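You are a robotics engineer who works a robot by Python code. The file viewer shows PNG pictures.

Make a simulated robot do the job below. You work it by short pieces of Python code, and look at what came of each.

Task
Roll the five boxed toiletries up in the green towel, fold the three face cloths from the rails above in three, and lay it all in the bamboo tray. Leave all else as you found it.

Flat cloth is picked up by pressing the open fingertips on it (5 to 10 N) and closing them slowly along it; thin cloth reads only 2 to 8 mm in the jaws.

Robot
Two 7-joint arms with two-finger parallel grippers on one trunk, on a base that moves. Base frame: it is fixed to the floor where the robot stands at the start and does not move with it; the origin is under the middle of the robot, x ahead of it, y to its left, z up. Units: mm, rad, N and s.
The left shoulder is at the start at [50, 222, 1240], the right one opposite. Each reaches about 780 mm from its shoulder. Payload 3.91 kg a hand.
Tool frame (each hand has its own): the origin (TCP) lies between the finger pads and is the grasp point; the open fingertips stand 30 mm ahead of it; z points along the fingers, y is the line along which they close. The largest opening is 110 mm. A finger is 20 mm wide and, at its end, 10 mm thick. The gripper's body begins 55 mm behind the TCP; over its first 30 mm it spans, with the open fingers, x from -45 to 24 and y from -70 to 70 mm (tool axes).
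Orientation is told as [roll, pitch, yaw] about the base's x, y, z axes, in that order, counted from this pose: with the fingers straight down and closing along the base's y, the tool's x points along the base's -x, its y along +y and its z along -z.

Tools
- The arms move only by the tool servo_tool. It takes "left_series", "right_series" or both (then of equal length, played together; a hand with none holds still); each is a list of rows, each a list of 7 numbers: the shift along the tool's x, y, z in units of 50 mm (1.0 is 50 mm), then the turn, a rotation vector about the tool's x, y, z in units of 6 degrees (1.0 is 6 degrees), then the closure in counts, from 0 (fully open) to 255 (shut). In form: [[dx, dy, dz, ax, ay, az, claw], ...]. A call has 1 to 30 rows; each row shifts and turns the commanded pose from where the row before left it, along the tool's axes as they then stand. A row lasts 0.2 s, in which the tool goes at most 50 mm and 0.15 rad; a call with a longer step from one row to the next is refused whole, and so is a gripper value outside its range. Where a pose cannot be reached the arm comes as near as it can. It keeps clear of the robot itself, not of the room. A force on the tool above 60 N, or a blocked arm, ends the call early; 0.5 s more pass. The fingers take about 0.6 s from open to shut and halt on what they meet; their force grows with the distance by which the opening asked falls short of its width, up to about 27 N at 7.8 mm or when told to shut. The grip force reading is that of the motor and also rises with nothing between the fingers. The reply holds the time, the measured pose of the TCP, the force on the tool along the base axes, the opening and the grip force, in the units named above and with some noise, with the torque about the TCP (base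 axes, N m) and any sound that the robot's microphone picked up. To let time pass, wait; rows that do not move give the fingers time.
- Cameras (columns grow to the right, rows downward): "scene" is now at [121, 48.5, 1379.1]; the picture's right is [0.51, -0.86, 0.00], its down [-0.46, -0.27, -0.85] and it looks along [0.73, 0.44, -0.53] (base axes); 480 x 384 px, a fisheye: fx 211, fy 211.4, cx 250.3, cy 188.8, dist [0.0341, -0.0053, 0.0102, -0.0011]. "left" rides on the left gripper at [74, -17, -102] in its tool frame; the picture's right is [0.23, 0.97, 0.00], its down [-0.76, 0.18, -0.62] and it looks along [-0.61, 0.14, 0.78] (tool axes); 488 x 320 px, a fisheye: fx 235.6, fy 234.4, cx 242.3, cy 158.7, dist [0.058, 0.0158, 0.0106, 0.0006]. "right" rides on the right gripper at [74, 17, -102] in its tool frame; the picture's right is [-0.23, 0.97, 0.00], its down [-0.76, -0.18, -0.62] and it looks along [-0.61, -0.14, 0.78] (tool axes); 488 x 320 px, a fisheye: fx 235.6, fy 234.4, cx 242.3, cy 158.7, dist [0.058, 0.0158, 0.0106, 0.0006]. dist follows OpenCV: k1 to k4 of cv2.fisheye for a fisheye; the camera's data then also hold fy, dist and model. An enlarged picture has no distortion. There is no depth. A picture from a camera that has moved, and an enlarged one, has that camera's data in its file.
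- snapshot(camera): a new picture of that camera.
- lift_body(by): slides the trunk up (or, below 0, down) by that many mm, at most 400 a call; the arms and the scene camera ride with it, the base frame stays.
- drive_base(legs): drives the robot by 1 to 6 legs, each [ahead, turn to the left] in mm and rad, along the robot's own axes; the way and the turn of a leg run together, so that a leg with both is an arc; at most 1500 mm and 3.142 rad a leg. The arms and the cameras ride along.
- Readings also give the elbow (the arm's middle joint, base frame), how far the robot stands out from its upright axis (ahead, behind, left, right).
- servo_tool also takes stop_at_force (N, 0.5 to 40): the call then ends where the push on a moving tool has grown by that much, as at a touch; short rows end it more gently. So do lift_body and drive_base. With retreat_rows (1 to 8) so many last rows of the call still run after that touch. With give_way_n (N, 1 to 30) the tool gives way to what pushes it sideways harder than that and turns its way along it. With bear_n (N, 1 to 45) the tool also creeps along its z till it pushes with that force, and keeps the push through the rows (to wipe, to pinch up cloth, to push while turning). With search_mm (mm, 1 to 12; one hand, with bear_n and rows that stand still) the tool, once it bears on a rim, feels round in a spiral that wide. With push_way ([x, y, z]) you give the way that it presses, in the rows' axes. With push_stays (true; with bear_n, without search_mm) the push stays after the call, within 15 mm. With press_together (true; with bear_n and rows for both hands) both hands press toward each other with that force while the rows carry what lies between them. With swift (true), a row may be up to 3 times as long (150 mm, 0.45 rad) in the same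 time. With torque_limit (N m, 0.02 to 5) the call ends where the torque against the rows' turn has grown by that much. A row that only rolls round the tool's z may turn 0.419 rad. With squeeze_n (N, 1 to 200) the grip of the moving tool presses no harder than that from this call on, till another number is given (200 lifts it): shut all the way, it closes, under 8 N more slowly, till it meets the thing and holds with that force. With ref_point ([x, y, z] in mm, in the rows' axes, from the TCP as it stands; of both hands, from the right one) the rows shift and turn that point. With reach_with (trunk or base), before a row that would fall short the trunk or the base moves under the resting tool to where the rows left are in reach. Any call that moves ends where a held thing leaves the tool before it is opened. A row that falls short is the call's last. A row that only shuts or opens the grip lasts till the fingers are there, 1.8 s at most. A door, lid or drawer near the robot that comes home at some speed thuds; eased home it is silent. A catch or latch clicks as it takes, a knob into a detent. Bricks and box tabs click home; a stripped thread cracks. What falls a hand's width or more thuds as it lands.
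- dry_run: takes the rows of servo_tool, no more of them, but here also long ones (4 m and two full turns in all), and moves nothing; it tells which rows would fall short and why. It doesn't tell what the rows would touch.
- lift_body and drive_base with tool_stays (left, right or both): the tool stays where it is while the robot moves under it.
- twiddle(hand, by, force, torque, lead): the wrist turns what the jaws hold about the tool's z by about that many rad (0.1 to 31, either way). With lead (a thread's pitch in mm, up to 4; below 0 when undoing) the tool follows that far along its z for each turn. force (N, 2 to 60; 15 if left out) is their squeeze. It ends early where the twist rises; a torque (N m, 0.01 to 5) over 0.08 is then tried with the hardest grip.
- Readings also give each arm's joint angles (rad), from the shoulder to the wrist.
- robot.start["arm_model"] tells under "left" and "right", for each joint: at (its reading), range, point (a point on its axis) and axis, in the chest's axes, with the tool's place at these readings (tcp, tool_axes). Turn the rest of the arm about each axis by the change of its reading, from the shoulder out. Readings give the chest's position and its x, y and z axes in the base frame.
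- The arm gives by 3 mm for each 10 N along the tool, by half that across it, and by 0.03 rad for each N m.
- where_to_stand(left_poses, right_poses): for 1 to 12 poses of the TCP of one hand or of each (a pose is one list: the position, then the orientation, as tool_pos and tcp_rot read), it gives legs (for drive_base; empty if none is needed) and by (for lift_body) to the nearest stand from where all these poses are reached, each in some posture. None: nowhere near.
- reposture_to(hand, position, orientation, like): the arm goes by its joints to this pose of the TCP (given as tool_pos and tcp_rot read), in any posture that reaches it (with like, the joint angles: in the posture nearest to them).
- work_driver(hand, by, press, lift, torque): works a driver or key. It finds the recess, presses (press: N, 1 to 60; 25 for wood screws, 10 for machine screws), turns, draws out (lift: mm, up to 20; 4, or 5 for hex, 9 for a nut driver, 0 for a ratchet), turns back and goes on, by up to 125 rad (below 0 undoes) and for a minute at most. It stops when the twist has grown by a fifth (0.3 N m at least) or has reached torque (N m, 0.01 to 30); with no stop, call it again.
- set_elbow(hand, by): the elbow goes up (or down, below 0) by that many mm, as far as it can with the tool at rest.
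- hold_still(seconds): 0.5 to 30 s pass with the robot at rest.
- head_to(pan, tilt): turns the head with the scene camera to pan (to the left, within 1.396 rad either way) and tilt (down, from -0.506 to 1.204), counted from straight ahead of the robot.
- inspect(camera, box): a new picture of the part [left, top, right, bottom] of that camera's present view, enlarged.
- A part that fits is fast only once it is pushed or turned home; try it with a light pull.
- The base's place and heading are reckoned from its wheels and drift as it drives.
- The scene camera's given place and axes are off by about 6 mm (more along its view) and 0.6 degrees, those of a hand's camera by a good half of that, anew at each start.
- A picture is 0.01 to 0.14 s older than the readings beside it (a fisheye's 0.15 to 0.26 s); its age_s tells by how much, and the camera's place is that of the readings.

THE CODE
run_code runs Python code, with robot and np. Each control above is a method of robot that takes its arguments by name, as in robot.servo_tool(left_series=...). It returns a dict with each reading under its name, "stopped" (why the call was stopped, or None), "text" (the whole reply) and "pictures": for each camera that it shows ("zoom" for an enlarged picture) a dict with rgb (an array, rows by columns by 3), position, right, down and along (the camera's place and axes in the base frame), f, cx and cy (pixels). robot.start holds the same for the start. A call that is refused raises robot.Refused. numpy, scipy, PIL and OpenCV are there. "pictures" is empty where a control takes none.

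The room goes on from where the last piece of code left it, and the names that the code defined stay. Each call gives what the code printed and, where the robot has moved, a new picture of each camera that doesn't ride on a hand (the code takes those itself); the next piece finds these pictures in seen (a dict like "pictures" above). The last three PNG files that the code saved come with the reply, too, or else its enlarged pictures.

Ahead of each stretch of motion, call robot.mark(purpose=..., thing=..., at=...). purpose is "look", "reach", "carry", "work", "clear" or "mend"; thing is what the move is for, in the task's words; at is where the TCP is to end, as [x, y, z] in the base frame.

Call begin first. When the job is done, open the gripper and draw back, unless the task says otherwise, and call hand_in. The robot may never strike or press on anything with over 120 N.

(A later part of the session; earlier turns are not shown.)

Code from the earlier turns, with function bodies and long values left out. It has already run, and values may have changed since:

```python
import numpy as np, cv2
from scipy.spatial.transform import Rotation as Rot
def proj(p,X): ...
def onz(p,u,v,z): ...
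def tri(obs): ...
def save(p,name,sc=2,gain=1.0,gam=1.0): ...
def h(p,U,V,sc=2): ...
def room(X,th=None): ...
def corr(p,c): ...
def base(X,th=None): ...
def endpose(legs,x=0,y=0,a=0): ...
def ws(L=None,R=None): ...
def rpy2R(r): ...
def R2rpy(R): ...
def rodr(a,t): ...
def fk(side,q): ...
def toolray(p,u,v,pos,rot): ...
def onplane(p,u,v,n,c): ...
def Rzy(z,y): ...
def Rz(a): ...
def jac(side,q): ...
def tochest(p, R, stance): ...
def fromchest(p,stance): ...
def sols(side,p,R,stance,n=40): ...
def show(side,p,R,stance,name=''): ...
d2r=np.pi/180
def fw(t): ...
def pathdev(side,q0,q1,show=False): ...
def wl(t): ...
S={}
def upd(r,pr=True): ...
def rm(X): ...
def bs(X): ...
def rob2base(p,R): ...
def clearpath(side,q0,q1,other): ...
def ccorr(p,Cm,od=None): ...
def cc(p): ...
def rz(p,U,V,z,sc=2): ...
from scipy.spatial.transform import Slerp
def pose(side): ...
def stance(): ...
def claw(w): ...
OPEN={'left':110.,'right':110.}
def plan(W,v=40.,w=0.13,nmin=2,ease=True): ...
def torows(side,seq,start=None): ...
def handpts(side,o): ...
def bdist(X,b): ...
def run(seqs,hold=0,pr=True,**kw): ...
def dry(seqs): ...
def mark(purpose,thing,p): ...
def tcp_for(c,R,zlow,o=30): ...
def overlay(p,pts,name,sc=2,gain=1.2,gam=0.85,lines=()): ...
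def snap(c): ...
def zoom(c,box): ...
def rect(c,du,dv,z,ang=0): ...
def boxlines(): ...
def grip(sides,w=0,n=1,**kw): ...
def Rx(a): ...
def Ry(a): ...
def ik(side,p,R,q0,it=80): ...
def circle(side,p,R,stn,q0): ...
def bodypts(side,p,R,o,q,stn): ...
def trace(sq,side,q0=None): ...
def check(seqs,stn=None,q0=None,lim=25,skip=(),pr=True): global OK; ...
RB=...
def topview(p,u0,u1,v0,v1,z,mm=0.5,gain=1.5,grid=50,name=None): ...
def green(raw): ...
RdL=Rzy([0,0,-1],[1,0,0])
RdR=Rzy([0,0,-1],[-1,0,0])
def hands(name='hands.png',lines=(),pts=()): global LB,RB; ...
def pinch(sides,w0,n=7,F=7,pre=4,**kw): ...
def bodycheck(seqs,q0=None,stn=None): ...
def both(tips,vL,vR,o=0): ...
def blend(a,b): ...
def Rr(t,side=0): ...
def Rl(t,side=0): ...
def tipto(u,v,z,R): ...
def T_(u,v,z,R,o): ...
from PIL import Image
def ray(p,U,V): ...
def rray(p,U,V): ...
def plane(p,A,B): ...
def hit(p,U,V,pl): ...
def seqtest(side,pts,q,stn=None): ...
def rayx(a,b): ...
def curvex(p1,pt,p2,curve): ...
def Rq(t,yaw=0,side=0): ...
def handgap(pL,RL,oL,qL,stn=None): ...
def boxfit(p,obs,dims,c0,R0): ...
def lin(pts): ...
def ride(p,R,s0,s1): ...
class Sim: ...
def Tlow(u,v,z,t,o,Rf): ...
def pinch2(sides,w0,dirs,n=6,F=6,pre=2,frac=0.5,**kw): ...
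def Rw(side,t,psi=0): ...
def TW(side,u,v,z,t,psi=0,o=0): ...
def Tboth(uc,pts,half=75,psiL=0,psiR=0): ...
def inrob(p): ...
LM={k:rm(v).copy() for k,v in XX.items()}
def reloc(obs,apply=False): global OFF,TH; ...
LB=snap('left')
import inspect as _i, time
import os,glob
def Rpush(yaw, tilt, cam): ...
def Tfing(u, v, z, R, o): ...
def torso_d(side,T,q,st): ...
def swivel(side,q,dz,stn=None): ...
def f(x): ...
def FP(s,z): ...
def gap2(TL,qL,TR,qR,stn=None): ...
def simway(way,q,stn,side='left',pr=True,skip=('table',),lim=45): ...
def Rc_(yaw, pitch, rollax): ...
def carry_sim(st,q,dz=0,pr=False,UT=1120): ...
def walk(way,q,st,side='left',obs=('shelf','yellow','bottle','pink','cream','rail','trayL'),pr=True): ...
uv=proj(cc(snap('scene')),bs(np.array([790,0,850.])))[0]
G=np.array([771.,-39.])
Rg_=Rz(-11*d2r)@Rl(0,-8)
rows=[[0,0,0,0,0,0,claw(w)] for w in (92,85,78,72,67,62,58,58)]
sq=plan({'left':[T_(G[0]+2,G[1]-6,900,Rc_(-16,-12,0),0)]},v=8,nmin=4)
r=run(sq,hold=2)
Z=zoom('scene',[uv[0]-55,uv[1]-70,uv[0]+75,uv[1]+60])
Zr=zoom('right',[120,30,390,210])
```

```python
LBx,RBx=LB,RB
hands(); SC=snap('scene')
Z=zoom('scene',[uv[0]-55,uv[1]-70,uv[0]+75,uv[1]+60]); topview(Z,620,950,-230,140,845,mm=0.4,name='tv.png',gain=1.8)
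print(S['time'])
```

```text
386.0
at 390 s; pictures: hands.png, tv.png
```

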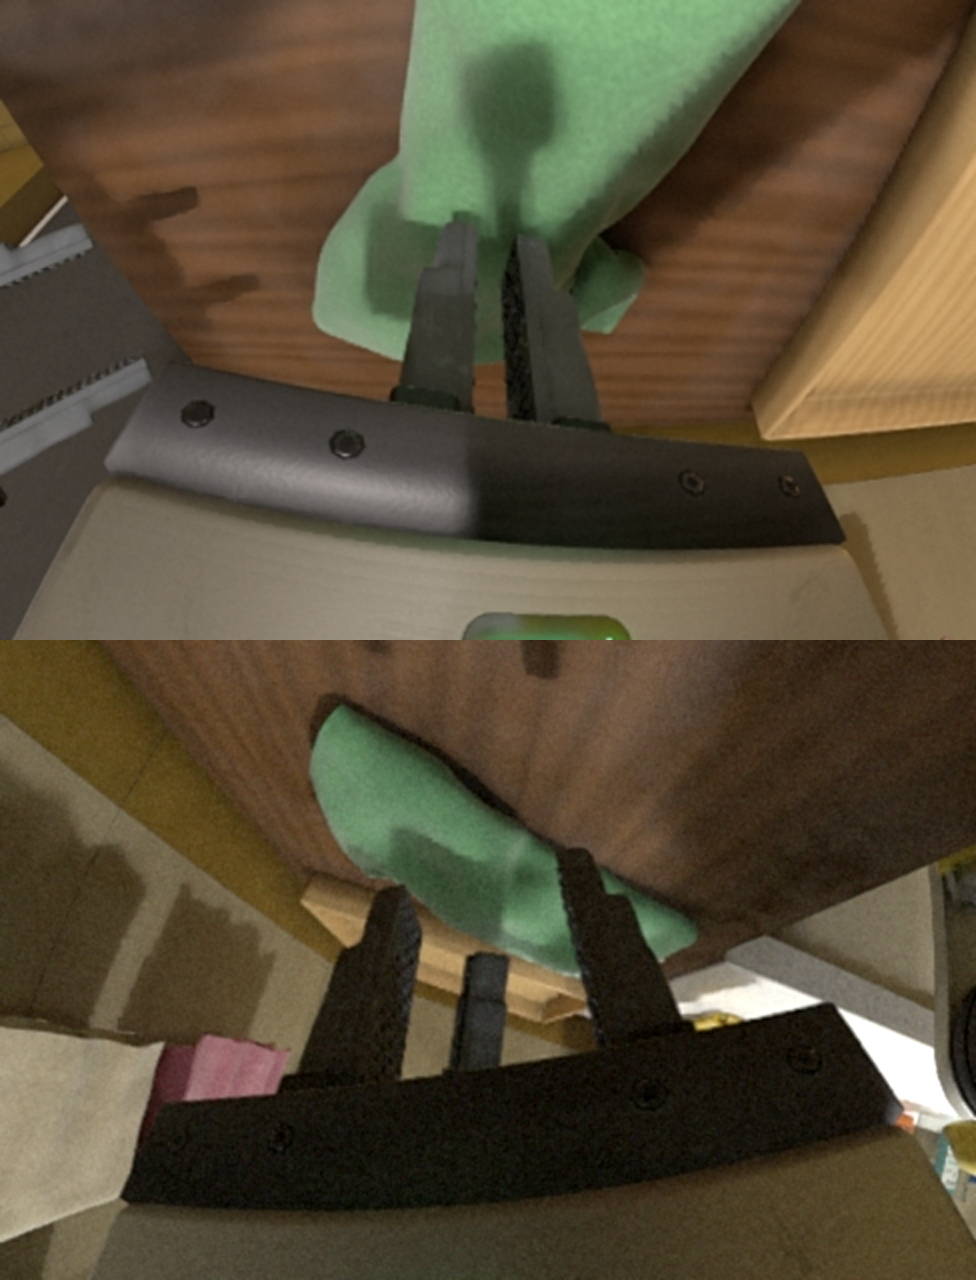

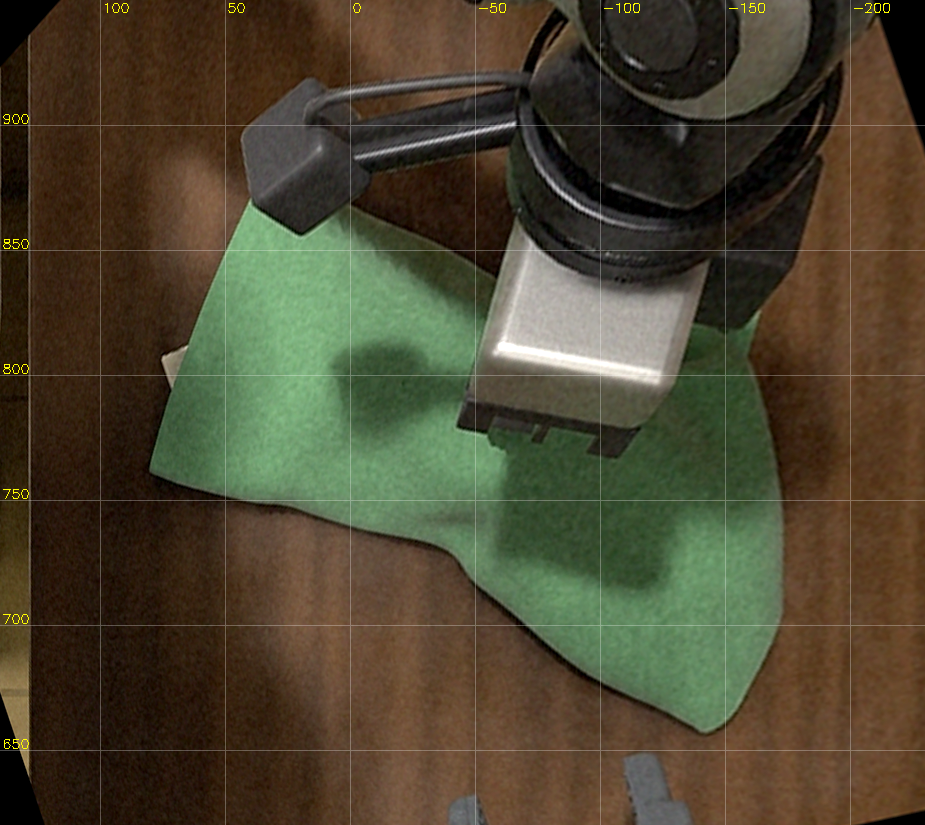

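```python
r=upd(robot.hold_still(seconds=0.5)) if False else None
def Rv(side,yaw,t=0,s=0):
    # vertical hand, jaws across the roll; yaw 0: roll along v. t: lean about the jaw axis (+ = fingers toward the roll's far/-v end); s: lean about the roll's axis (+ = fingers toward +u at yaw 0)
    return Rz(yaw*d2r)@Ry(-s*d2r)@Rx(-t*d2r)@(RdL if side=='left' else RdR)
print(np.allclose(Rv('left',-10,12),Rc_(-10,-12,0)))
TLp=T_(825,45,925,Rv('left',-20,8),70); TRp=T_(735,-140,925,Rv('right',-10,14,10),70)
OPEN['left']=10
slr=Slerp([0,1],Rot.from_matrix([pose('right')[1],TRp[1]]))
W={'left':[T_(800,5,925,Rv('left',-18,10),50),TLp],'right':[(np.array([650,-90,965.]),slr(0.55).as_matrix(),60),TRp]}
sq=plan(W); qq=check(sq,lim=40); bodycheck(sq); dry(sq)
print(min(gap2(a,qq['left'],b,qq['right']) for a,b in zip(sq['left'],sq['right'])))
```

```text
True
left rows 11 ikerr 0.0088 margin 0.01 J 4 q [0.08, 0.96, -0.41, 2.5, 0.9, -1.76, 0.46] elbow [1029.  273. 1063.]
     {('elbow', 'shelf'): (25.5, 10), ('upper', 'shelf'): (30.4, 10), ('fore', 'shelf'): (29.7, 10)}
right rows 11 ikerr 0.0 margin 0.27 J 4 q [0.91, -0.09, -1.16, 1.46, 0.57, -1.7, -1.55] elbow [ 432.  -34. 1064.]
     {}
  torso left {}
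  torso right {}
dry: every row is in reach
(79, 'wrist', 'fore')
at 390 s; pictures: scene
```

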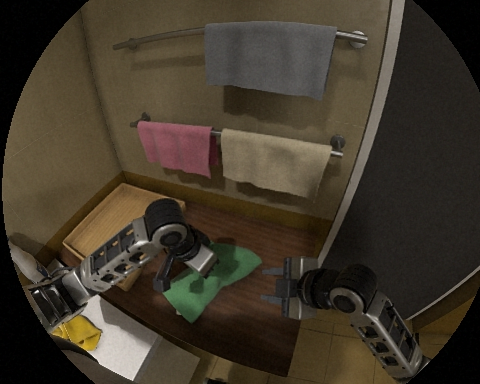

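```python
def arc(st,d,dth):
    hm=st[2]+dth/2; return (st[0]+d*np.cos(hm),st[1]+d*np.sin(hm),st[2]+dth,st[3])
qLn=np.array(S['left_joint angles']); qRn=np.array(S['right_joint angles'])
OB2=('shelf','yellow','pink','cream','rail','wall','counter')
for d,dth in((-120,0.1),(-150,0.15)):
    st=arc(stance(),d,dth); print(np.round(st,2))
    PL=ride(*T_(774,-45,925,Rc_(-16,-12,0),0)[:2],stance(),st)+(50,); PR=ride(*pose('right'),stance(),st)+(45,)
    print(' left'); q=walk([PL,TLp,T_(820,45,834,Rv('left',-20,5),70),T_(810,-30,850,Rv('left',-55,3,5),0),T_(785,-90,836,Rv('left',-90,0,10),0),T_(735,150,836,Rq(0,0,0),0),T_(735,-60,960,Rq(0,0,-20),0),T_(735,-235,836,Rq(0,0,-25),0)],qLn,st,obs=OB2)
    print(' right'); q=walk([PR,TRp,T_(735,-148,834,Rv('right',-10,14,10),70),T_(630,-150,850,Rv('right',-55,8,10),0),T_(550,-90,836,Rv('right',-90,0,10),0),T_(595,150,836,Rv('right',-90,0,0),0),T_(595,-60,960,Rv('right',-90,0,20),0),T_(595,-235,836,Rv('right',-90,0,25),0)],qRn,st,'right',obs=OB2)
```

```text
[ 534.6   396.15   -1.31 1239.  ]
 left
   [825.  45. 925.] m 0.14 J 6 e 0.0 [0.55, 0.64, -0.61, 1.99, 0.87, -1.85, 0.19] [ 962.  311. 1039.] {}
   [820.  45. 834.] m 0.21 J 6 e 0.0 [0.46, 0.59, -0.72, 1.8, 0.74, -1.66, 0.12] [ 945.  324. 1018.] {}
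   [810. -30. 850.] m 0.35 J 6 e 0.0 [0.73, 0.47, -0.9, 1.53, 0.78, -1.61, -0.48] [ 930.  253. 1045.] {}
   [785. -90. 836.] m 0.43 J 6 e 0.0 [0.87, 0.35, -1.04, 1.27, 0.8, -1.42, -1.09] [ 904.  211. 1063.] {}
   [735. 150. 836.] m 0.3 J 6 e 0.0 [0.51, 0.67, -1.12, 2.14, 0.76, -1.71, -0.62] [ 961.  328. 1031.] {}
   [735. -60. 960.] m 0.27 J 6 e 0.0 [0.91, 0.42, -0.99, 1.79, 0.76, -1.68, -0.81] [ 924.  214. 1078.] {}
   [ 735. -235.  836.] m 0.23 J 2 e 0.0 [1.12, -0.17, -1.01, 0.29, 0.75, -0.88, -1.36] [ 766.  132. 1122.] {'cream': (37, 'bar'), 'wall': (63, 'car')}
 right
   [ 735. -140.  925.] m 0.29 J 2 e 0.0 [1.08, -0.11, -1.04, 0.96, 0.64, -1.48, -1.8] [ 451.   49. 1109.] {'cream': (43, 'cam')}
   [ 735. -148.  834.] m 0.2 J 2 e 0.0 [1.0, -0.2, -1.08, 0.66, 0.6, -1.21, -1.88] [ 472.   70. 1092.] {'cream': (39, 'cam')}
   [ 630. -150.  850.] m 0.26 J 2 e 0.0 [0.88, 0.06, -0.94, 1.08, 0.51, -1.54, -1.15] [ 394.   60. 1058.] {'cream': (52, 'cam')}
   [550. -90. 836.] m 0.3 J 6 e 0.0 [0.58, 0.27, -0.77, 1.55, 0.44, -1.7, -0.58] [ 314.  107. 1004.] {}
   [595. 150. 836.] m 0.1 J 6 e 0.0 [0.45, 0.24, -1.2, 2.01, 0.53, -1.91, 0.04] [317. 148. 977.] {}
   [595. -60. 960.] m 0.1 J 6 e 0.0 [0.96, 0.33, -1.13, 1.84, 0.69, -1.88, -0.13] [ 320.   36. 1082.] {}
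   [ 595. -235.  836.] m 0.21 J 6 e 0.0 [1.0, 0.15, -1.18, 0.9, 0.58, -1.19, -0.53] [ 374.   37. 1086.] {'cream': (37, 'bar'), 'wall': (63, 'car')}
[ 524.56  424.62   -1.26 1239.  ]
 left
   [825.  45. 925.] m 0.14 J 6 e 0.0 [0.67, 0.54, -0.67, 1.81, 0.85, -1.83, 0.1] [ 941.  324. 1043.] {}
   [820.  45. 834.] m 0.22 J 6 e 0.0 [0.58, 0.49, -0.77, 1.62, 0.74, -1.64, 0.04] [ 922.  334. 1022.] {}
   [810. -30. 850.] m 0.37 J 6 e 0.0 [0.84, 0.36, -0.93, 1.32, 0.78, -1.57, -0.58] [ 903.  265. 1057.] {}
   [785. -90. 836.] m 0.48 J 6 e 0.0 [0.96, 0.2, -1.06, 1.01, 0.82, -1.36, -1.21] [ 869.  223. 1079.] {}
   [735. 150. 836.] m 0.31 J 6 e 0.0 [0.6, 0.6, -1.12, 2.01, 0.8, -1.7, -0.71] [ 943.  349. 1032.] {}
   [735. -60. 960.] m 0.3 J 6 e 0.0 [0.98, 0.32, -1.01, 1.6, 0.77, -1.61, -0.91] [ 902.  237. 1088.] {}
   [ 735. -235.  836.] m 0.01 J 2 e 2.384 [-1.14, 2.56, 1.27, 0.04, 2.76, -2.0, -2.99] [ 966.  266. 1341.] {'cream': (37, 'bar'), 'wall': (63, 'car')}
 right
   [ 735. -140.  925.] m 0.29 J 2 e 0.0 [1.13, -0.12, -1.01, 0.82, 0.65, -1.42, -1.86] [ 461.   68. 1122.] {'cream': (43, 'cam')}
   [ 735. -148.  834.] m 0.14 J 2 e 0.0 [1.09, -0.26, -1.02, 0.38, 0.64, -1.1, -1.99] [ 497.   94. 1118.] {'cream': (39, 'cam')}
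   [ 630. -150.  850.] m 0.23 J 2 e 0.0 [0.94, 0.06, -0.93, 0.94, 0.54, -1.48, -1.19] [ 403.   72. 1073.] {'cream': (52, 'cam')}
   [550. -90. 836.] m 0.35 J 6 e 0.0 [0.64, 0.3, -0.76, 1.47, 0.49, -1.66, -0.58] [ 315.  111. 1016.] {}
   [595. 150. 836.] m 0.1 J 6 e 0.0 [0.44, 0.24, -1.1, 1.96, 0.53, -1.91, -0.02] [318. 166. 977.] {}
   [595. -60. 960.] m 0.1 J 6 e 0.0 [0.94, 0.34, -1.04, 1.77, 0.64, -1.87, -0.21] [ 324.   58. 1078.] {}
   [ 595. -235.  836.] m 0.22 J 6 e 0.0 [1.02, 0.11, -1.09, 0.73, 0.56, -1.14, -0.62] [ 394.   57. 1092.] {'cream': (37, 'bar'), 'wall': (63, 'car')}
at 390 s; pictures: none, as the robot has not moved
```

```python
sq=plan({'left':[T_(785,-55,925,Rc_(-20,-12,0),60)]}); mark('mend','green towel with the toiletries',TLp[0]); r=run(sq,pr=False,squeeze_n=200)
r=upd(robot.drive_base(legs=[[-120,0.1]]),False); print(stance(),r['stopped'],pose('left')[0],pose('right')[0])
slr=Slerp([0,1],Rot.from_matrix([pose('right')[1],TRp[1]])); pl=pose('left')
W={'left':[((pl[0]+TLp[0])/2,Rv('left',-17,10),65),TLp],'right':[(np.array([655,-50,965.]),slr(0.55).as_matrix(),60),TRp]}
sq=plan(W); qq=check(sq,lim=40); g_=min(gap2(a,qq['left'],b,qq['right']) for a,b in zip(sq['left'],sq['right'])); print(g_)
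if OK and g_[0]>30:
    r=run(sq); time.sleep(0.3); hands(); SC=snap('scene'); overlay(SC,[LM[k] for k in('table NL','table NR','counter','rail','rail up','tray NR top','tray NL top','tray FR top','tray FL top')],'scene.png')
```

```text
(np.float64(535.2283302624589), np.float64(392.58752125254944), np.float64(-1.3074826143902447), np.float64(1239.7)) None [794.06  89.35 954.8 ] [614.09  76.02 936.  ]
left rows 11 ikerr 0.0001 margin 0.2 J 6 q [0.58, 0.68, -0.66, 2.0, 0.91, -1.81, 0.22] elbow [ 972.  310. 1048.]
     {}
right rows 11 ikerr 0.0001 margin 0.29 J 4 q [1.07, -0.11, -1.05, 0.99, 0.64, -1.49, -1.78] elbow [ 450.   45. 1108.]
     {}
(103, 'box', 'box')
t=395.5 stopped=None base=[182.7, 619.5, -0.689] chest z=1239.3
left: p=[826.71  49.17 954.4 ] z=[-0.05, -0.13, -0.99] y=[0.94, -0.34, 0.0] F=[-1.64  1.66  1.7 ] open=69.4 gf=0.1 elbow=[ 976.  310. 1053.]
     q=[0.6, 0.7, -0.69, 2.0, 0.92, -1.79, 0.24]
right: p=[ 731.35 -131.75  953.5 ] z=[0.13, -0.26, -0.96] y=[-0.97, 0.17, -0.17] F=[-0.97  0.2  -2.4 ] open=69.9 gf=0.0 elbow=[ 450.   45. 1108.]
     q=[1.07, -0.1, -1.05, 0.99, 0.64, -1.49, -1.78]
  | left joints allow a turn about the tool's z of: [3.491, -2.967] | right joints allow a turn about the tool's z of: [2.967, -1.396] | stops so far: 2
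   err {'left': [0.3, 0.2, -0.3], 'right': [0.1, 0.2, -0.2]}
at 396 s; pictures: scene, hands.png, scene.png
```

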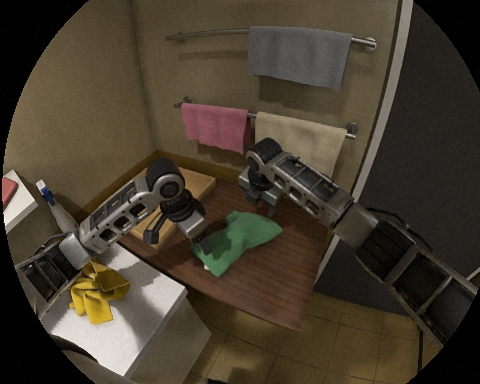

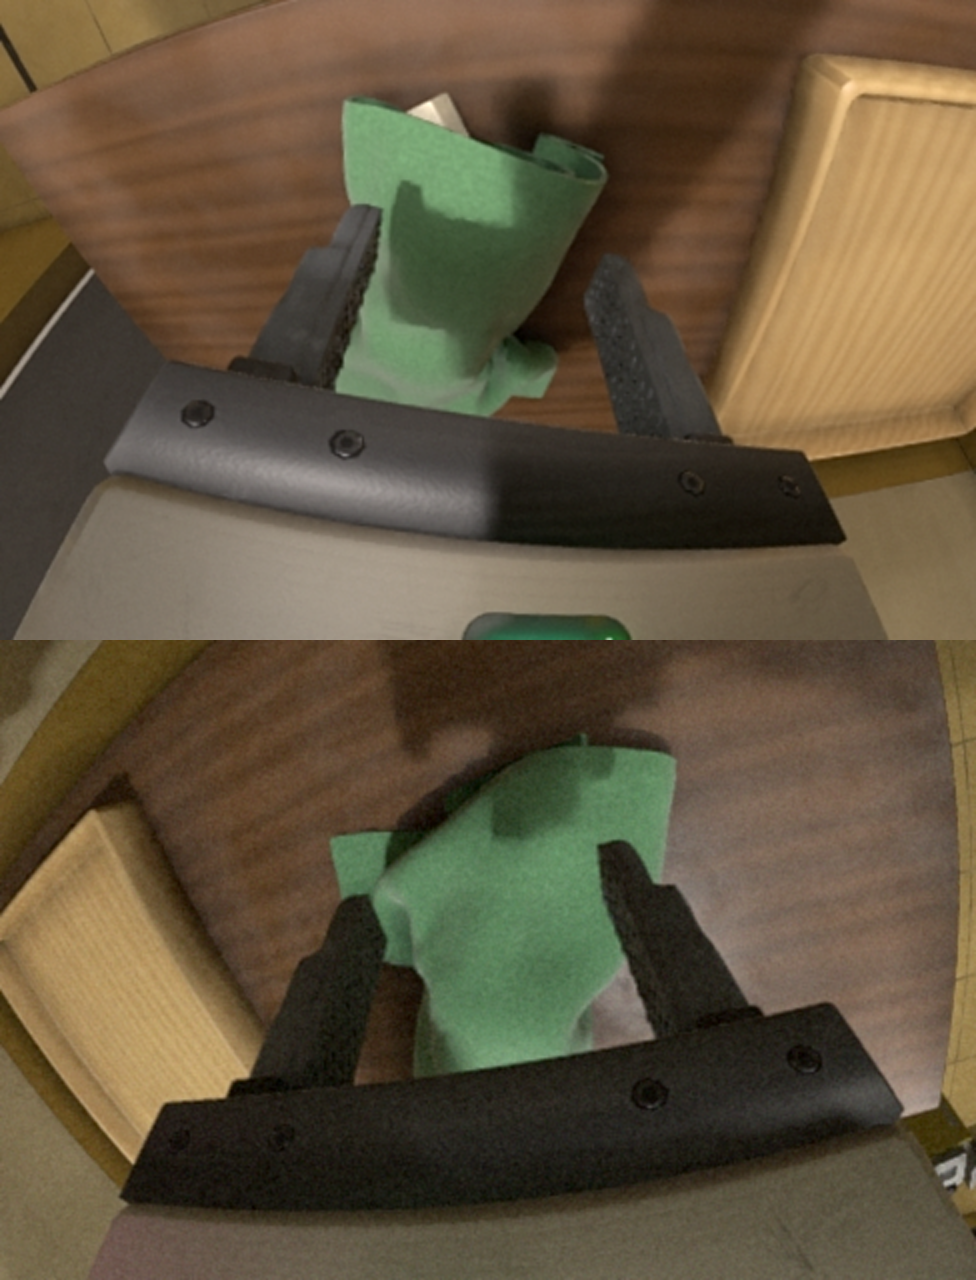

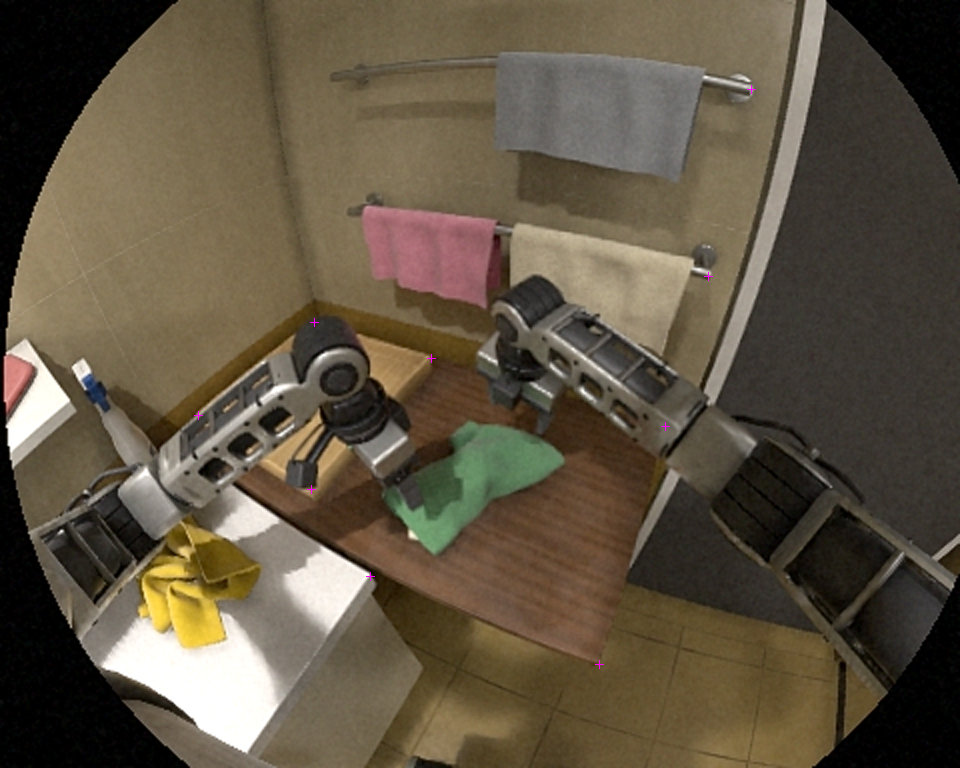

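```python
Za=zoom('left',[155,20,325,190]); Zb=zoom('right',[150,25,350,225]); uv=proj(cc(SC),bs(np.array([770,-50,850.])))[0]; Z=zoom('scene',[uv[0]-52,uv[1]-52,uv[0]+52,uv[1]+52])
overlay(Za,[],'z.png',gain=1.9,gam=0.8); overlay(Zb,[],'z2.png',gain=1.9,gam=0.8); overlay(Z,[],'z3.png',gain=1.7)
```

```text
at 396 s; pictures: z.png, z2.png, z3.png
```

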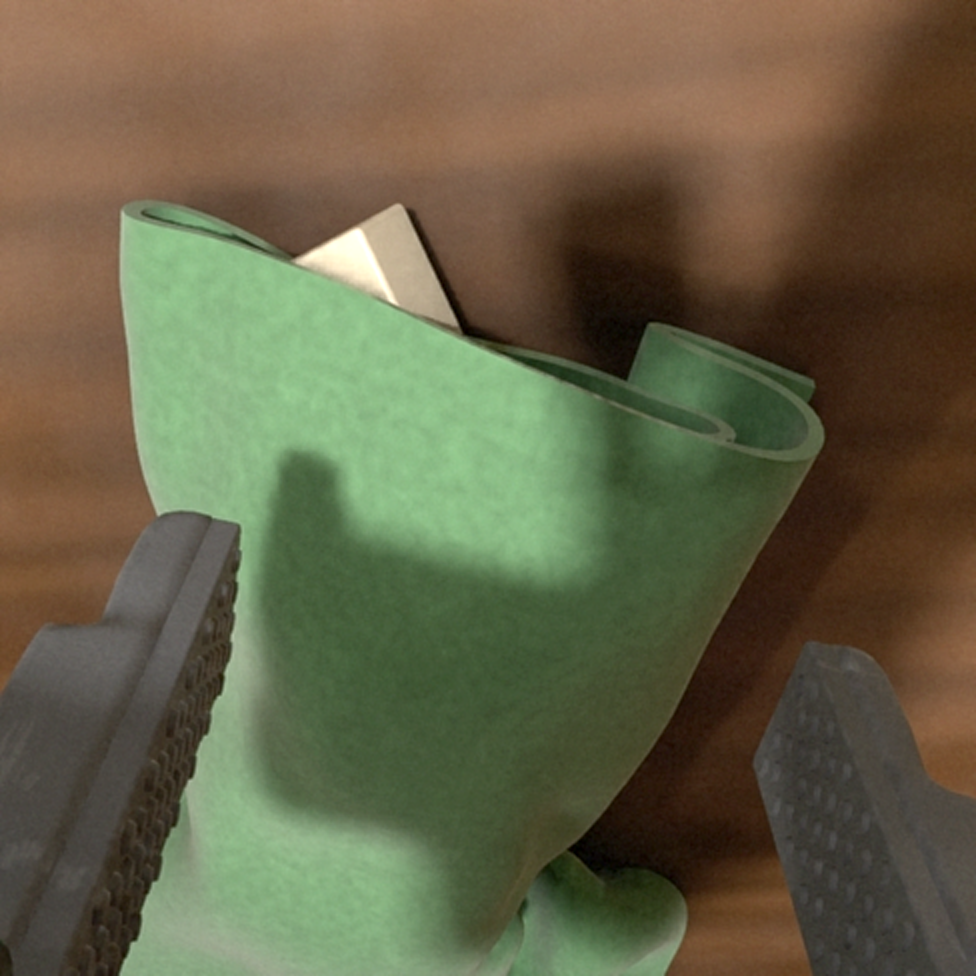

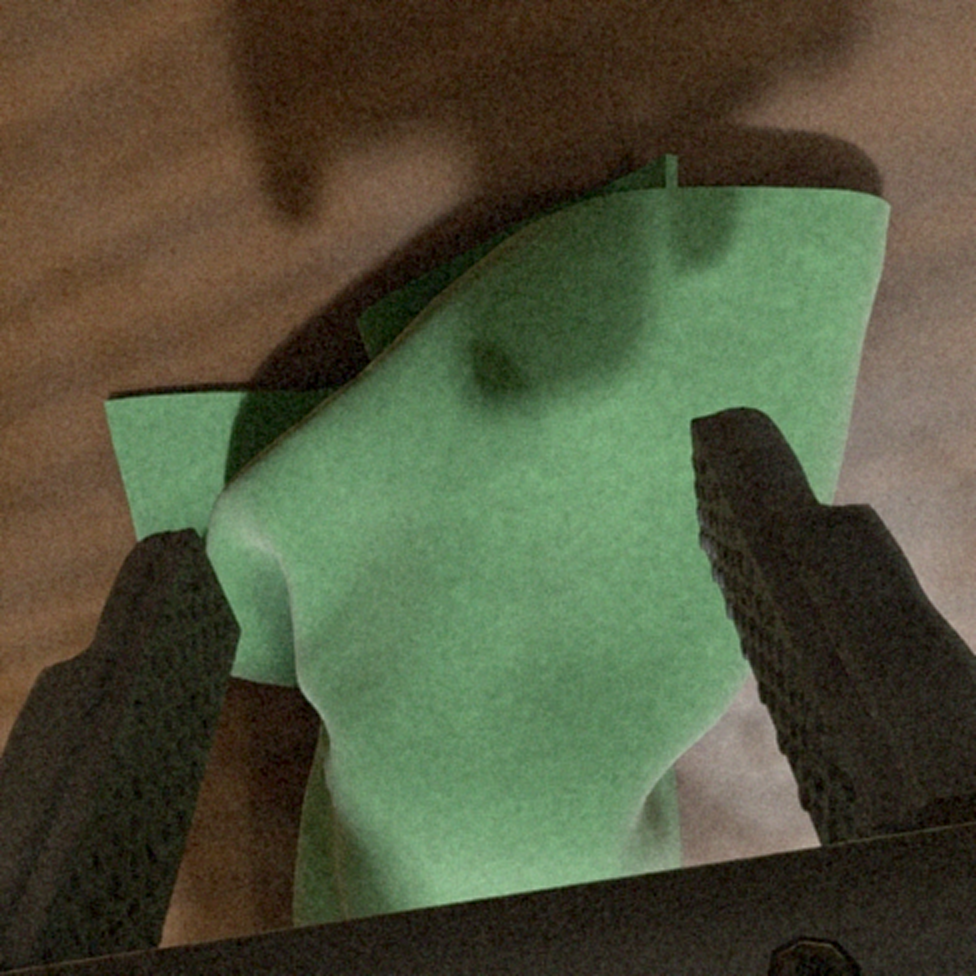

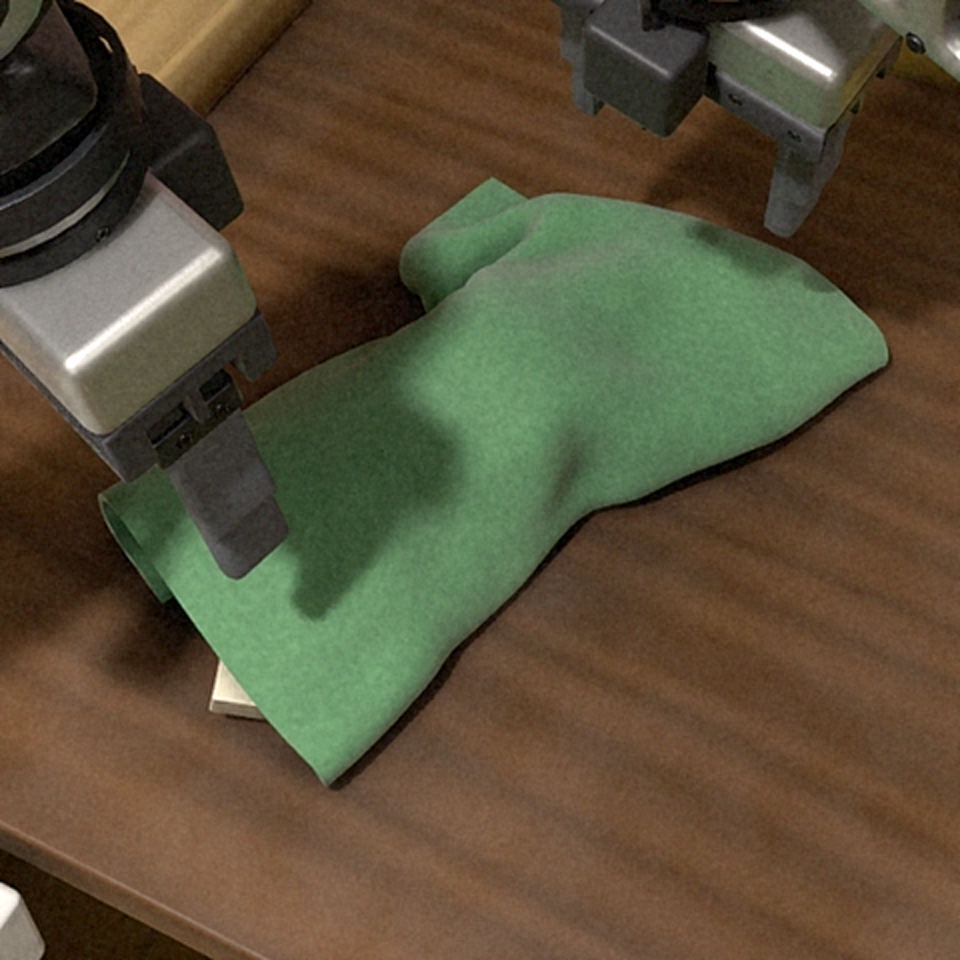

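```python
def tri(*obs):
    A=np.zeros((3,3)); b=np.zeros(3); rs=[rray(*o) for o in obs]
    for o,d in rs: M=np.eye(3)-np.outer(d,d); A+=M; b+=M@o
    X=np.linalg.solve(A,b); return X.round(1),round(max(np.linalg.norm(np.cross(X-o,d)) for o,d in rs),1)
print('mouth near corner',tri((Za,128,208),(Z,330,783)))
print('mouth far bulge',tri((Za,812,455),(Z,101,497)))
print('pleat',tri((Za,650,325),(Z,165,602)), rz(Za,812,383,832))
print('soap',tri((Za,362,229),(Z,211,698)),tri((Za,401,205),(Z,210,711)))
print('inner wall',rz(Za,730,440,850),rz(Za,730,440,860),'floor edge',rz(Za,520,350,833))
print('far near corner',tri((Zb,888,205),(Z,888,352)),'tail corner',tri((Zb,106,401),(Z,493,179)),'inner corner',rz(Zb,670,157,840))
a=topview(Za,620,920,-200,110,845,mm=0.5,gain=1.7,name='a.png'); b=topview(Zb,620,920,-200,110,845,mm=0.5,gain=1.7,name='b.png')
Image.fromarray(np.hstack([np.array(Image.open(n)) for n in('a.png','b.png')])).save('tv.png'); os.remove('a.png'); os.remove('b.png')
```

```text
mouth near corner (array([762.7,  75.1, 840.9]), np.float64(0.5))
mouth far bulge (array([871.1,  34.9, 868.7]), np.float64(1.1))
pleat (array([847.4,  42.5, 832.8]), np.float64(0.6)) [877.2   27.09 832.  ]
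soap (array([803.6,  73.4, 857.1]), np.float64(0.8)) (array([807.9,  71.3, 842.4]), np.float64(0.9))
inner wall [860.23  27.18 850.  ] [859.16  32.87 860.  ] floor edge [823.46  39.87 833.  ]
far near corner (array([ 657.8, -151.1,  841.3]), np.float64(1.7)) tail corner (array([ 839.9, -177.9,  829.7]), np.float64(0.1)) inner corner [ 691.17 -175.41  840.  ]
at 396 s; pictures: tv.png
```

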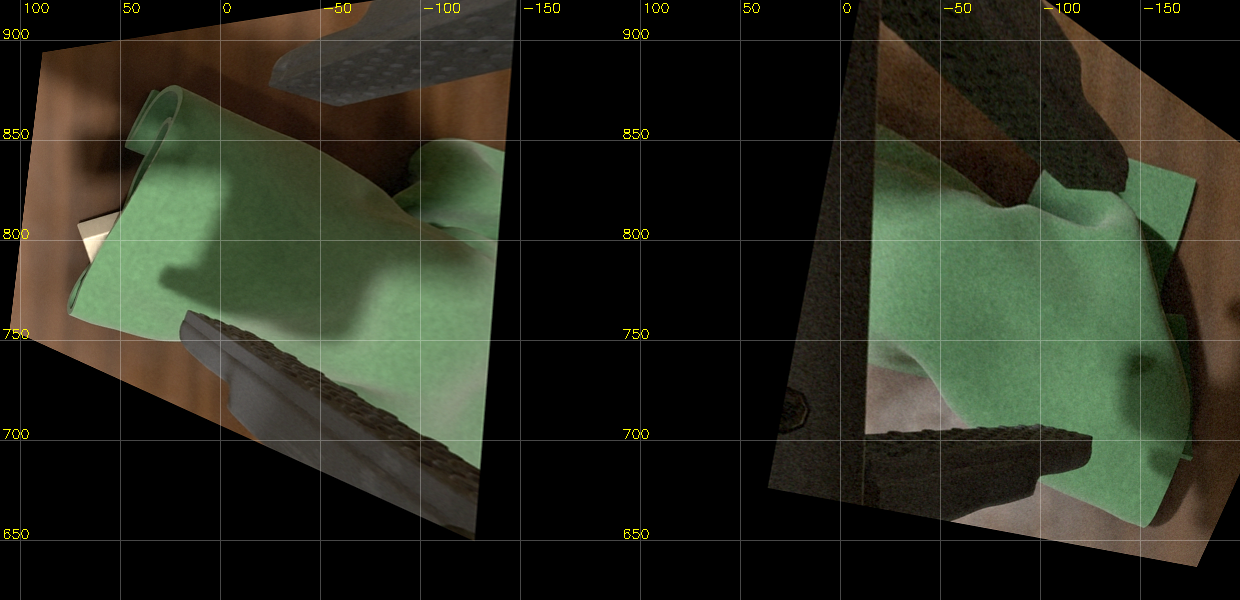

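```python
RLa=Rv('left',-26,4,0); RRa=Rv('right',-30,12,6); PLa=np.array([858,18.5]); PRa=np.array([672,-138.])
W={'left':[T_(*PLa,890,RLa,46)],'right':[T_(*PRa,880,RRa,40)]}
sq=plan(W); qq=check(sq,lim=40)
dn={'left':[T_(*PLa,z,RLa,46) for z in (878,866,857,850,845,842)],'right':[T_(*PRa,z,RRa,40) for z in (868,857,849,843,839,836.5)]}; check(dn,q0=qq,lim=40)
if OK:
    mark('mend','green towel, two corners',dn['left'][-1][0]); r=run(sq,pr=False); r=run(dn,hold=2,stop_at_force=7); time.sleep(0.3); hands()
    Z=zoom('scene',[uv[0]-52,uv[1]-52,uv[0]+52,uv[1]+52]); overlay(Z,[],'z3.png',gain=1.7)
```

```text
left rows 5 ikerr 0.0 margin 0.23 J 6 q [0.66, 0.67, -0.75, 1.75, 0.92, -1.72, -0.01] elbow [ 973.  295. 1057.]
     {}
right rows 5 ikerr 0.0 margin 0.31 J 2 q [0.97, -0.02, -1.04, 1.05, 0.57, -1.58, -1.49] elbow [ 422.   50. 1081.]
     {}
left rows 6 ikerr 0.0001 margin 0.31 J 6 q [0.6, 0.65, -0.79, 1.67, 0.86, -1.61, -0.04] elbow [ 965.  302. 1045.]
     {('tip', 'table'): (11.3, 5), ('fing', 'table'): (36.2, 5)}
right rows 6 ikerr 0.0001 margin 0.35 J 2 q [0.93, -0.05, -1.06, 0.94, 0.54, -1.46, -1.51] elbow [ 428.   60. 1070.]
     {('tip', 'table'): (1.3, 5), ('fing', 'table'): (25.2, 5)}
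t=399.7 stopped=None base=[182.7, 619.5, -0.689] chest z=1239.3
left: p=[858.58  20.48 872.4 ] z=[-0.03, -0.07, -1.0] y=[0.9, -0.44, 0.0] F=[-1.16  0.95  3.3 ] open=45.4 gf=0.0 elbow=[ 965.  303. 1044.]
     q=[0.6, 0.65, -0.79, 1.67, 0.86, -1.61, -0.04]
right: p=[ 672.36 -131.51  866.  ] z=[-0.02, -0.23, -0.97] y=[-0.86, 0.5, -0.11] F=[0.29 0.41 1.  ] open=40.2 gf=0.4 elbow=[ 428.   59. 1070.]
     q=[0.93, -0.04, -1.06, 0.94, 0.54, -1.46, -1.51]
  | left joints allow a turn about the tool's z of: [3.142, -3.84] | right joints allow a turn about the tool's z of: [3.665, -1.571] | stops so far: 2
   err {'left': [-0.3, 0.1, 0.5], 'right': [-0.1, -0.4, 0.3]}
at 400 s; pictures: scene, hands.png, z3.png
```

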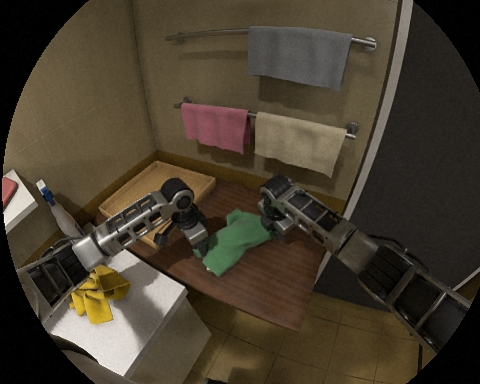

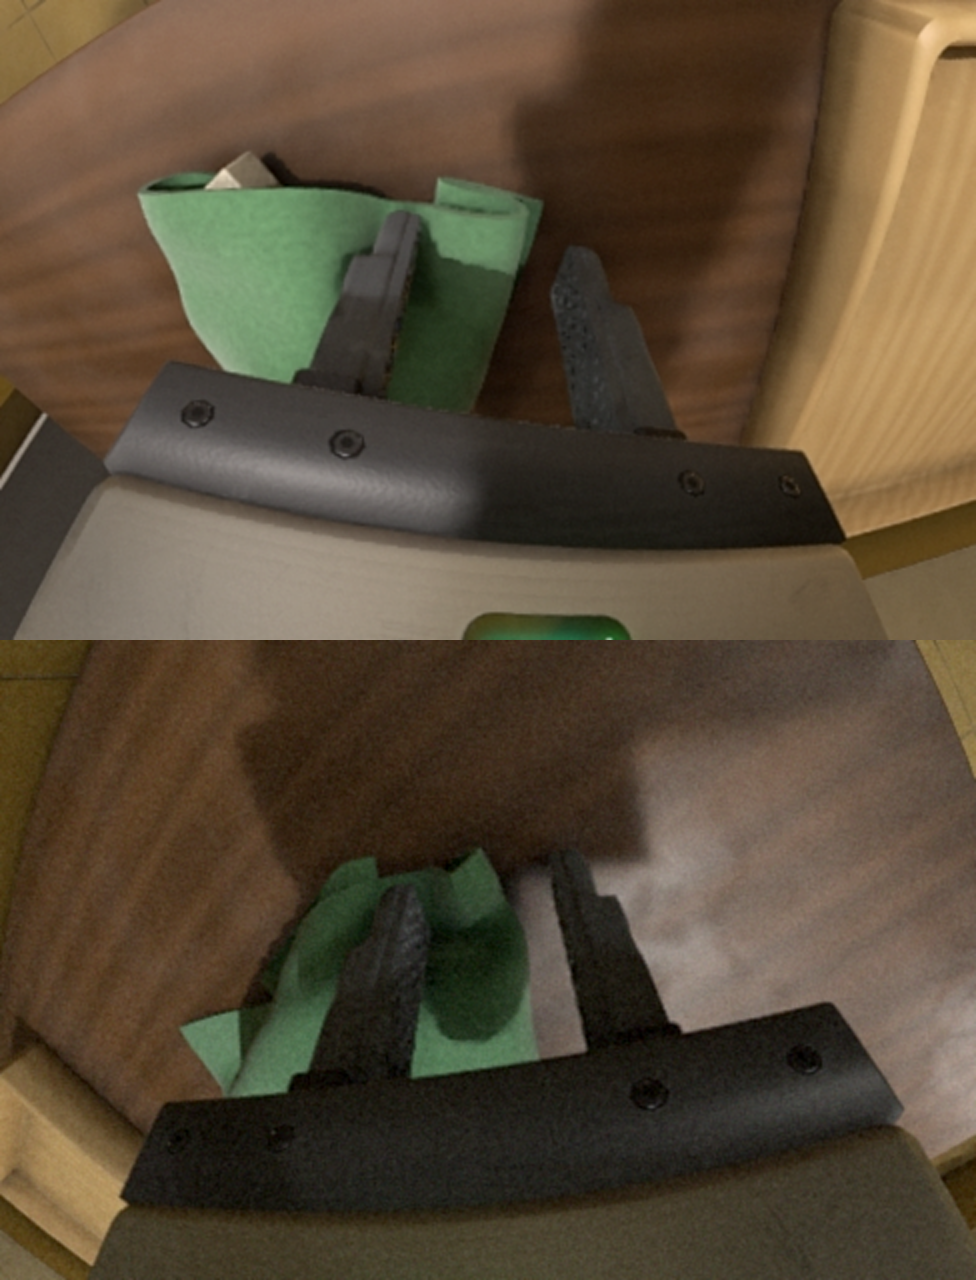

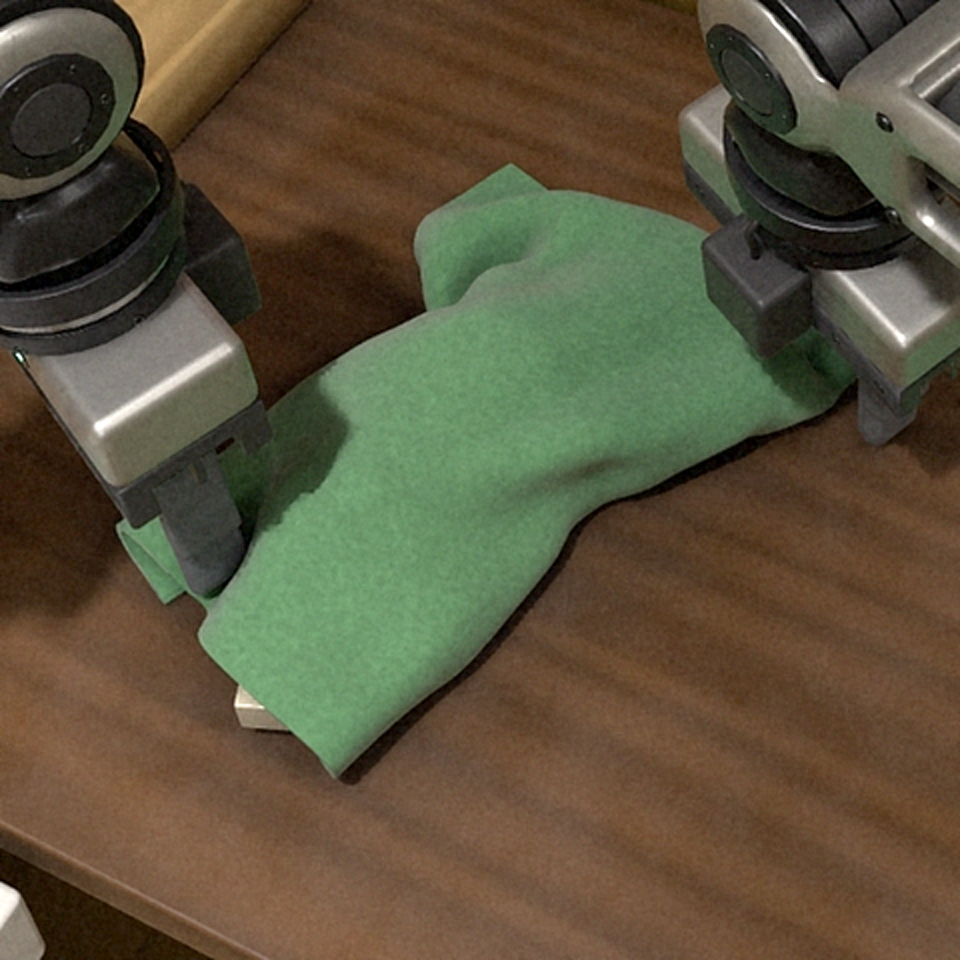

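```python
nL=np.array([0.9,-0.44]); nR=np.array([0.87,-0.5])
sq={'left':[T_(*(PLa-nL*14*f),842-2*f,RLa,46*(1-f)) for f in (.25,.5,.75,1,1)],'right':[T_(*(PRa+nR*12*f),836.5-1*f,RRa,40*(1-f)) for f in (.25,.5,.75,1,1)]}
r=run(sq,hold=1); time.sleep(0.3); hands()
W={'left':[T_(838,5,852,Rv('left',-32,4,2),0),T_(800,-70,856,Rv('left',-62,3,6),0),T_(792,-128,848,Rv('left',-88,0,10),0)],'right':[T_(662,-150,846,Rv('right',-38,11,6),0),T_(578,-125,848,Rv('right',-66,6,6),0),T_(548,-52,843,Rv('right',-90,2,5),0)]}
sq=plan(W,v=18,w=0.09); qq=check(sq,lim=40); print([round(np.linalg.norm((a[0]+30*a[1][:,2])-(b[0]+30*b[1][:,2]))) for a,b in zip(sq['left'],sq['right'])], round(np.linalg.norm(pose('left')[0]-pose('right')[0])))
print(min(gap2(a,qq['left'],b,qq['right']) for a,b in zip(sq['left'],sq['right'])))
```

```text
t=401.3 stopped=None base=[182.7, 619.5, -0.689] chest z=1239.3
left: p=[846.77  26.31 870.3 ] z=[-0.03, -0.06, -1.0] y=[0.9, -0.44, -0.0] F=[ 1.32 -1.43  2.7 ] open=5.4 gf=7.2 elbow=[ 962.  305. 1041.]
     q=[0.58, 0.64, -0.8, 1.7, 0.85, -1.61, -0.01]
right: p=[ 682.83 -136.63  865.5 ] z=[-0.01, -0.23, -0.97] y=[-0.86, 0.5, -0.11] F=[-0.56  0.77  1.6 ] open=4.6 gf=26.6 elbow=[ 442.   60. 1077.]
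     q=[0.96, -0.09, -1.06, 0.85, 0.54, -1.42, -1.53]
  | left joints allow a turn about the tool's z of: [3.142, -3.665] | right joints allow a turn about the tool's z of: [3.665, -1.571] | stops so far: 2
   err {'left': [0.5, -0.2, 0.4], 'right': [-0.1, 0.4, 0.8]}
left rows 14 ikerr 0.0 margin 0.37 J 6 q [0.98, 0.27, -1.08, 1.08, 0.86, -1.39, -1.13] elbow [ 889.  181. 1084.]
     {('tip', 'table'): (13.9, 0), ('fing', 'table'): (38.8, 0)}
right rows 14 ikerr 0.0 margin 0.17 J 6 q [0.55, 0.26, -0.77, 1.64, 0.48, -1.84, -0.53] elbow [315. 113. 998.]
     {('tip', 'table'): (6.9, 0), ('fing', 'table'): (30.8, 0)}
[235, 235, 233, 230, 228, 228, 228, 229, 230, 233, 238, 245, 252, 256] 231
(68, 'fore', 'wrist')
at 401 s; pictures: scene, hands.png
```

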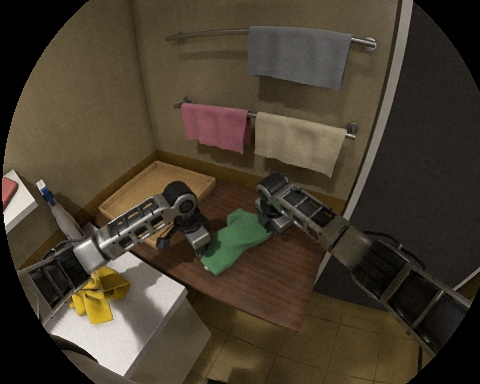

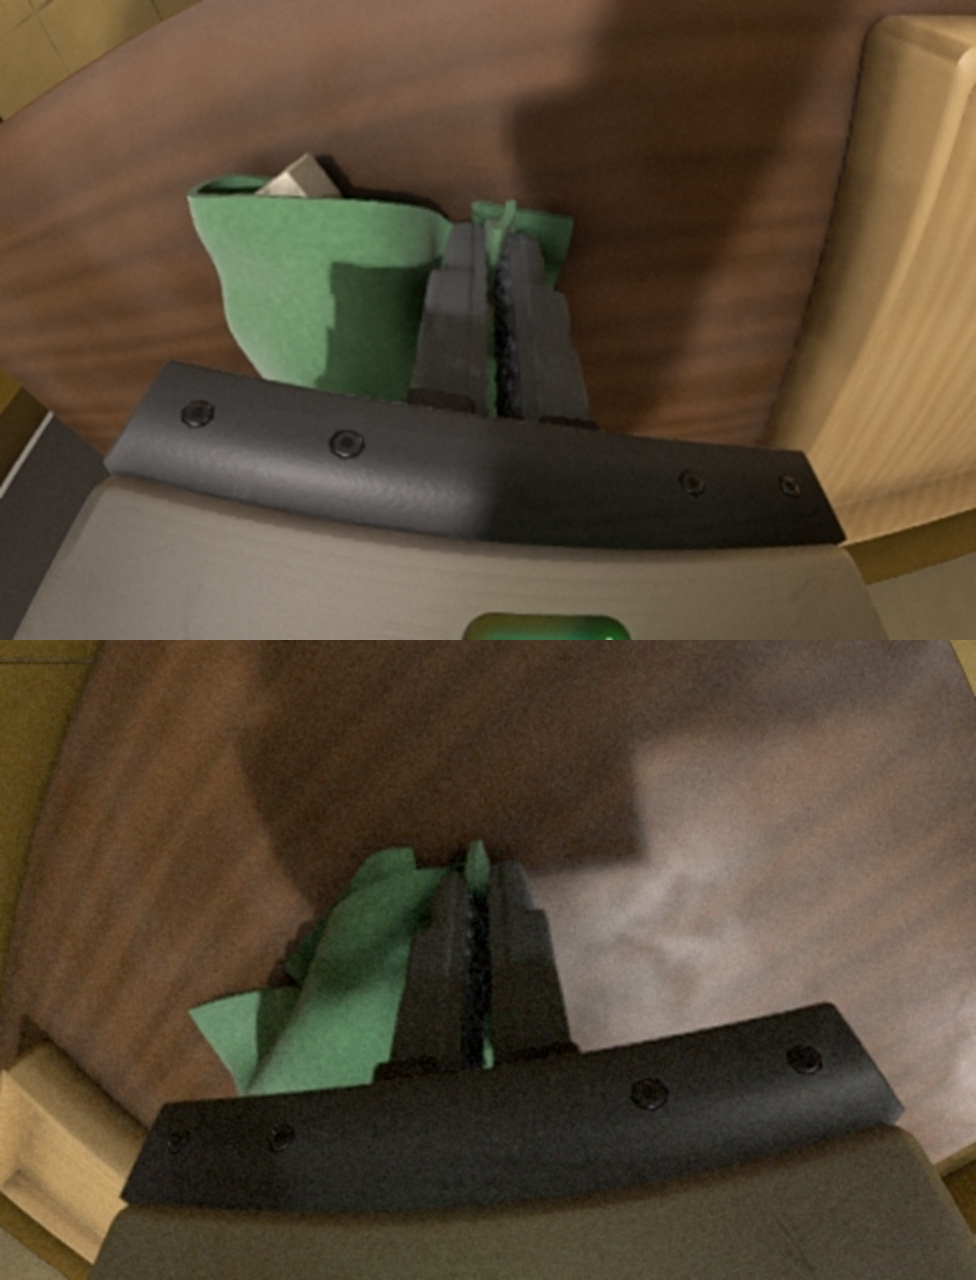

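```python
r=grip(['left'],0,n=1,squeeze_n=200); print(S['left_gripper_force'],S['left_opening'])
W={'left':[T_(838,5,852,Rv('left',-32,4,2),0),T_(800,-70,856,Rv('left',-62,3,6),0),T_(786,-128,848,Rv('left',-88,0,10),0)],'right':[T_(662,-150,846,Rv('right',-38,11,6),0),T_(576,-125,848,Rv('right',-66,6,6),0),T_(550,-54,843,Rv('right',-90,2,5),0)]}
sq=plan(W,v=18,w=0.09); qq=check(sq,lim=40,pr=False)
if OK and S['left_gripper_force']>15:
    mark('mend','green towel with the toiletries',sq['left'][-1][0]); r=run(sq,hold=1); time.sleep(0.4); hands()
    uv=proj(cc(snap('scene')),bs(np.array([690,-70,850.])))[0]; Z=zoom('scene',[uv[0]-56,uv[1]-56,uv[0]+56,uv[1]+56]); overlay(Z,[],'z3.png',gain=1.7)
```

```text
6.6 5.4
at 402 s; pictures: scene
```

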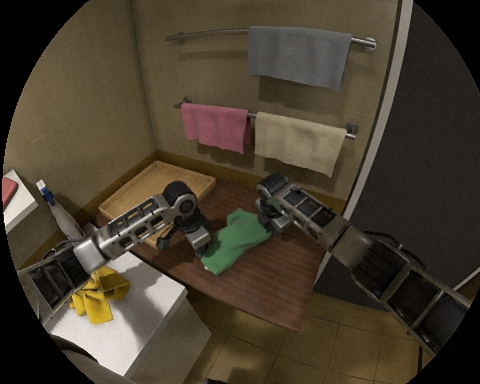

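```python
print(r['text'])
```

```text
time: 401.7
left_tool_pos: [648.3, 501.9, 870.4]
left_tcp_rot: [-0.002, -0.07, -1.407]
left_wrist_force: [1.9, -0.4, 2.5]
left_mean force: [1.88, -0.47, 2.61]
left_ft_torque: [0.25, 0.11, -0.05]
left_opening: 5.4
left_gripper_force: 6.6
left_joint angles: [0.581, 0.642, -0.798, 1.7, 0.846, -1.613, -0.012]
left_elbow: [581.0, 796.0, 1041.0]
right_tool_pos: [609.3, 274.1, 865.5]
right_tcp_rot: [-0.11, 0.213, 1.642]
right_wrist_force: [-0.8, 0.2, 2.1]
right_mean force: [-0.67, 0.27, 1.99]
right_ft_torque: [-0.3, 0.11, 0.28]
right_opening: 4.6
right_gripper_force: 27.1
right_joint angles: [0.955, -0.094, -1.058, 0.848, 0.539, -1.424, -1.527]
right_elbow: [299.0, 295.0, 1077.0]
left joints allow a turn about the tool's z of: [3.142, -3.665]
trunk travel left (down, up): [-482.0, 1.0]
robot x, y, heading: [182.7, 619.5, -0.689]
stands out: [590.0, 290.0, 460.0, 290.0]
chest position: [181.7, 620.1, 1239.3]
chest axes: [[0.7732, -0.6341, 0.0004], [0.6341, 0.7732, 0.0001], [-0.0004, 0.0002, 1.0]]
head pan, tilt: [0.152, 0.702]
stops so far: 2
at 402 s; pictures: none, as the robot has not moved
```

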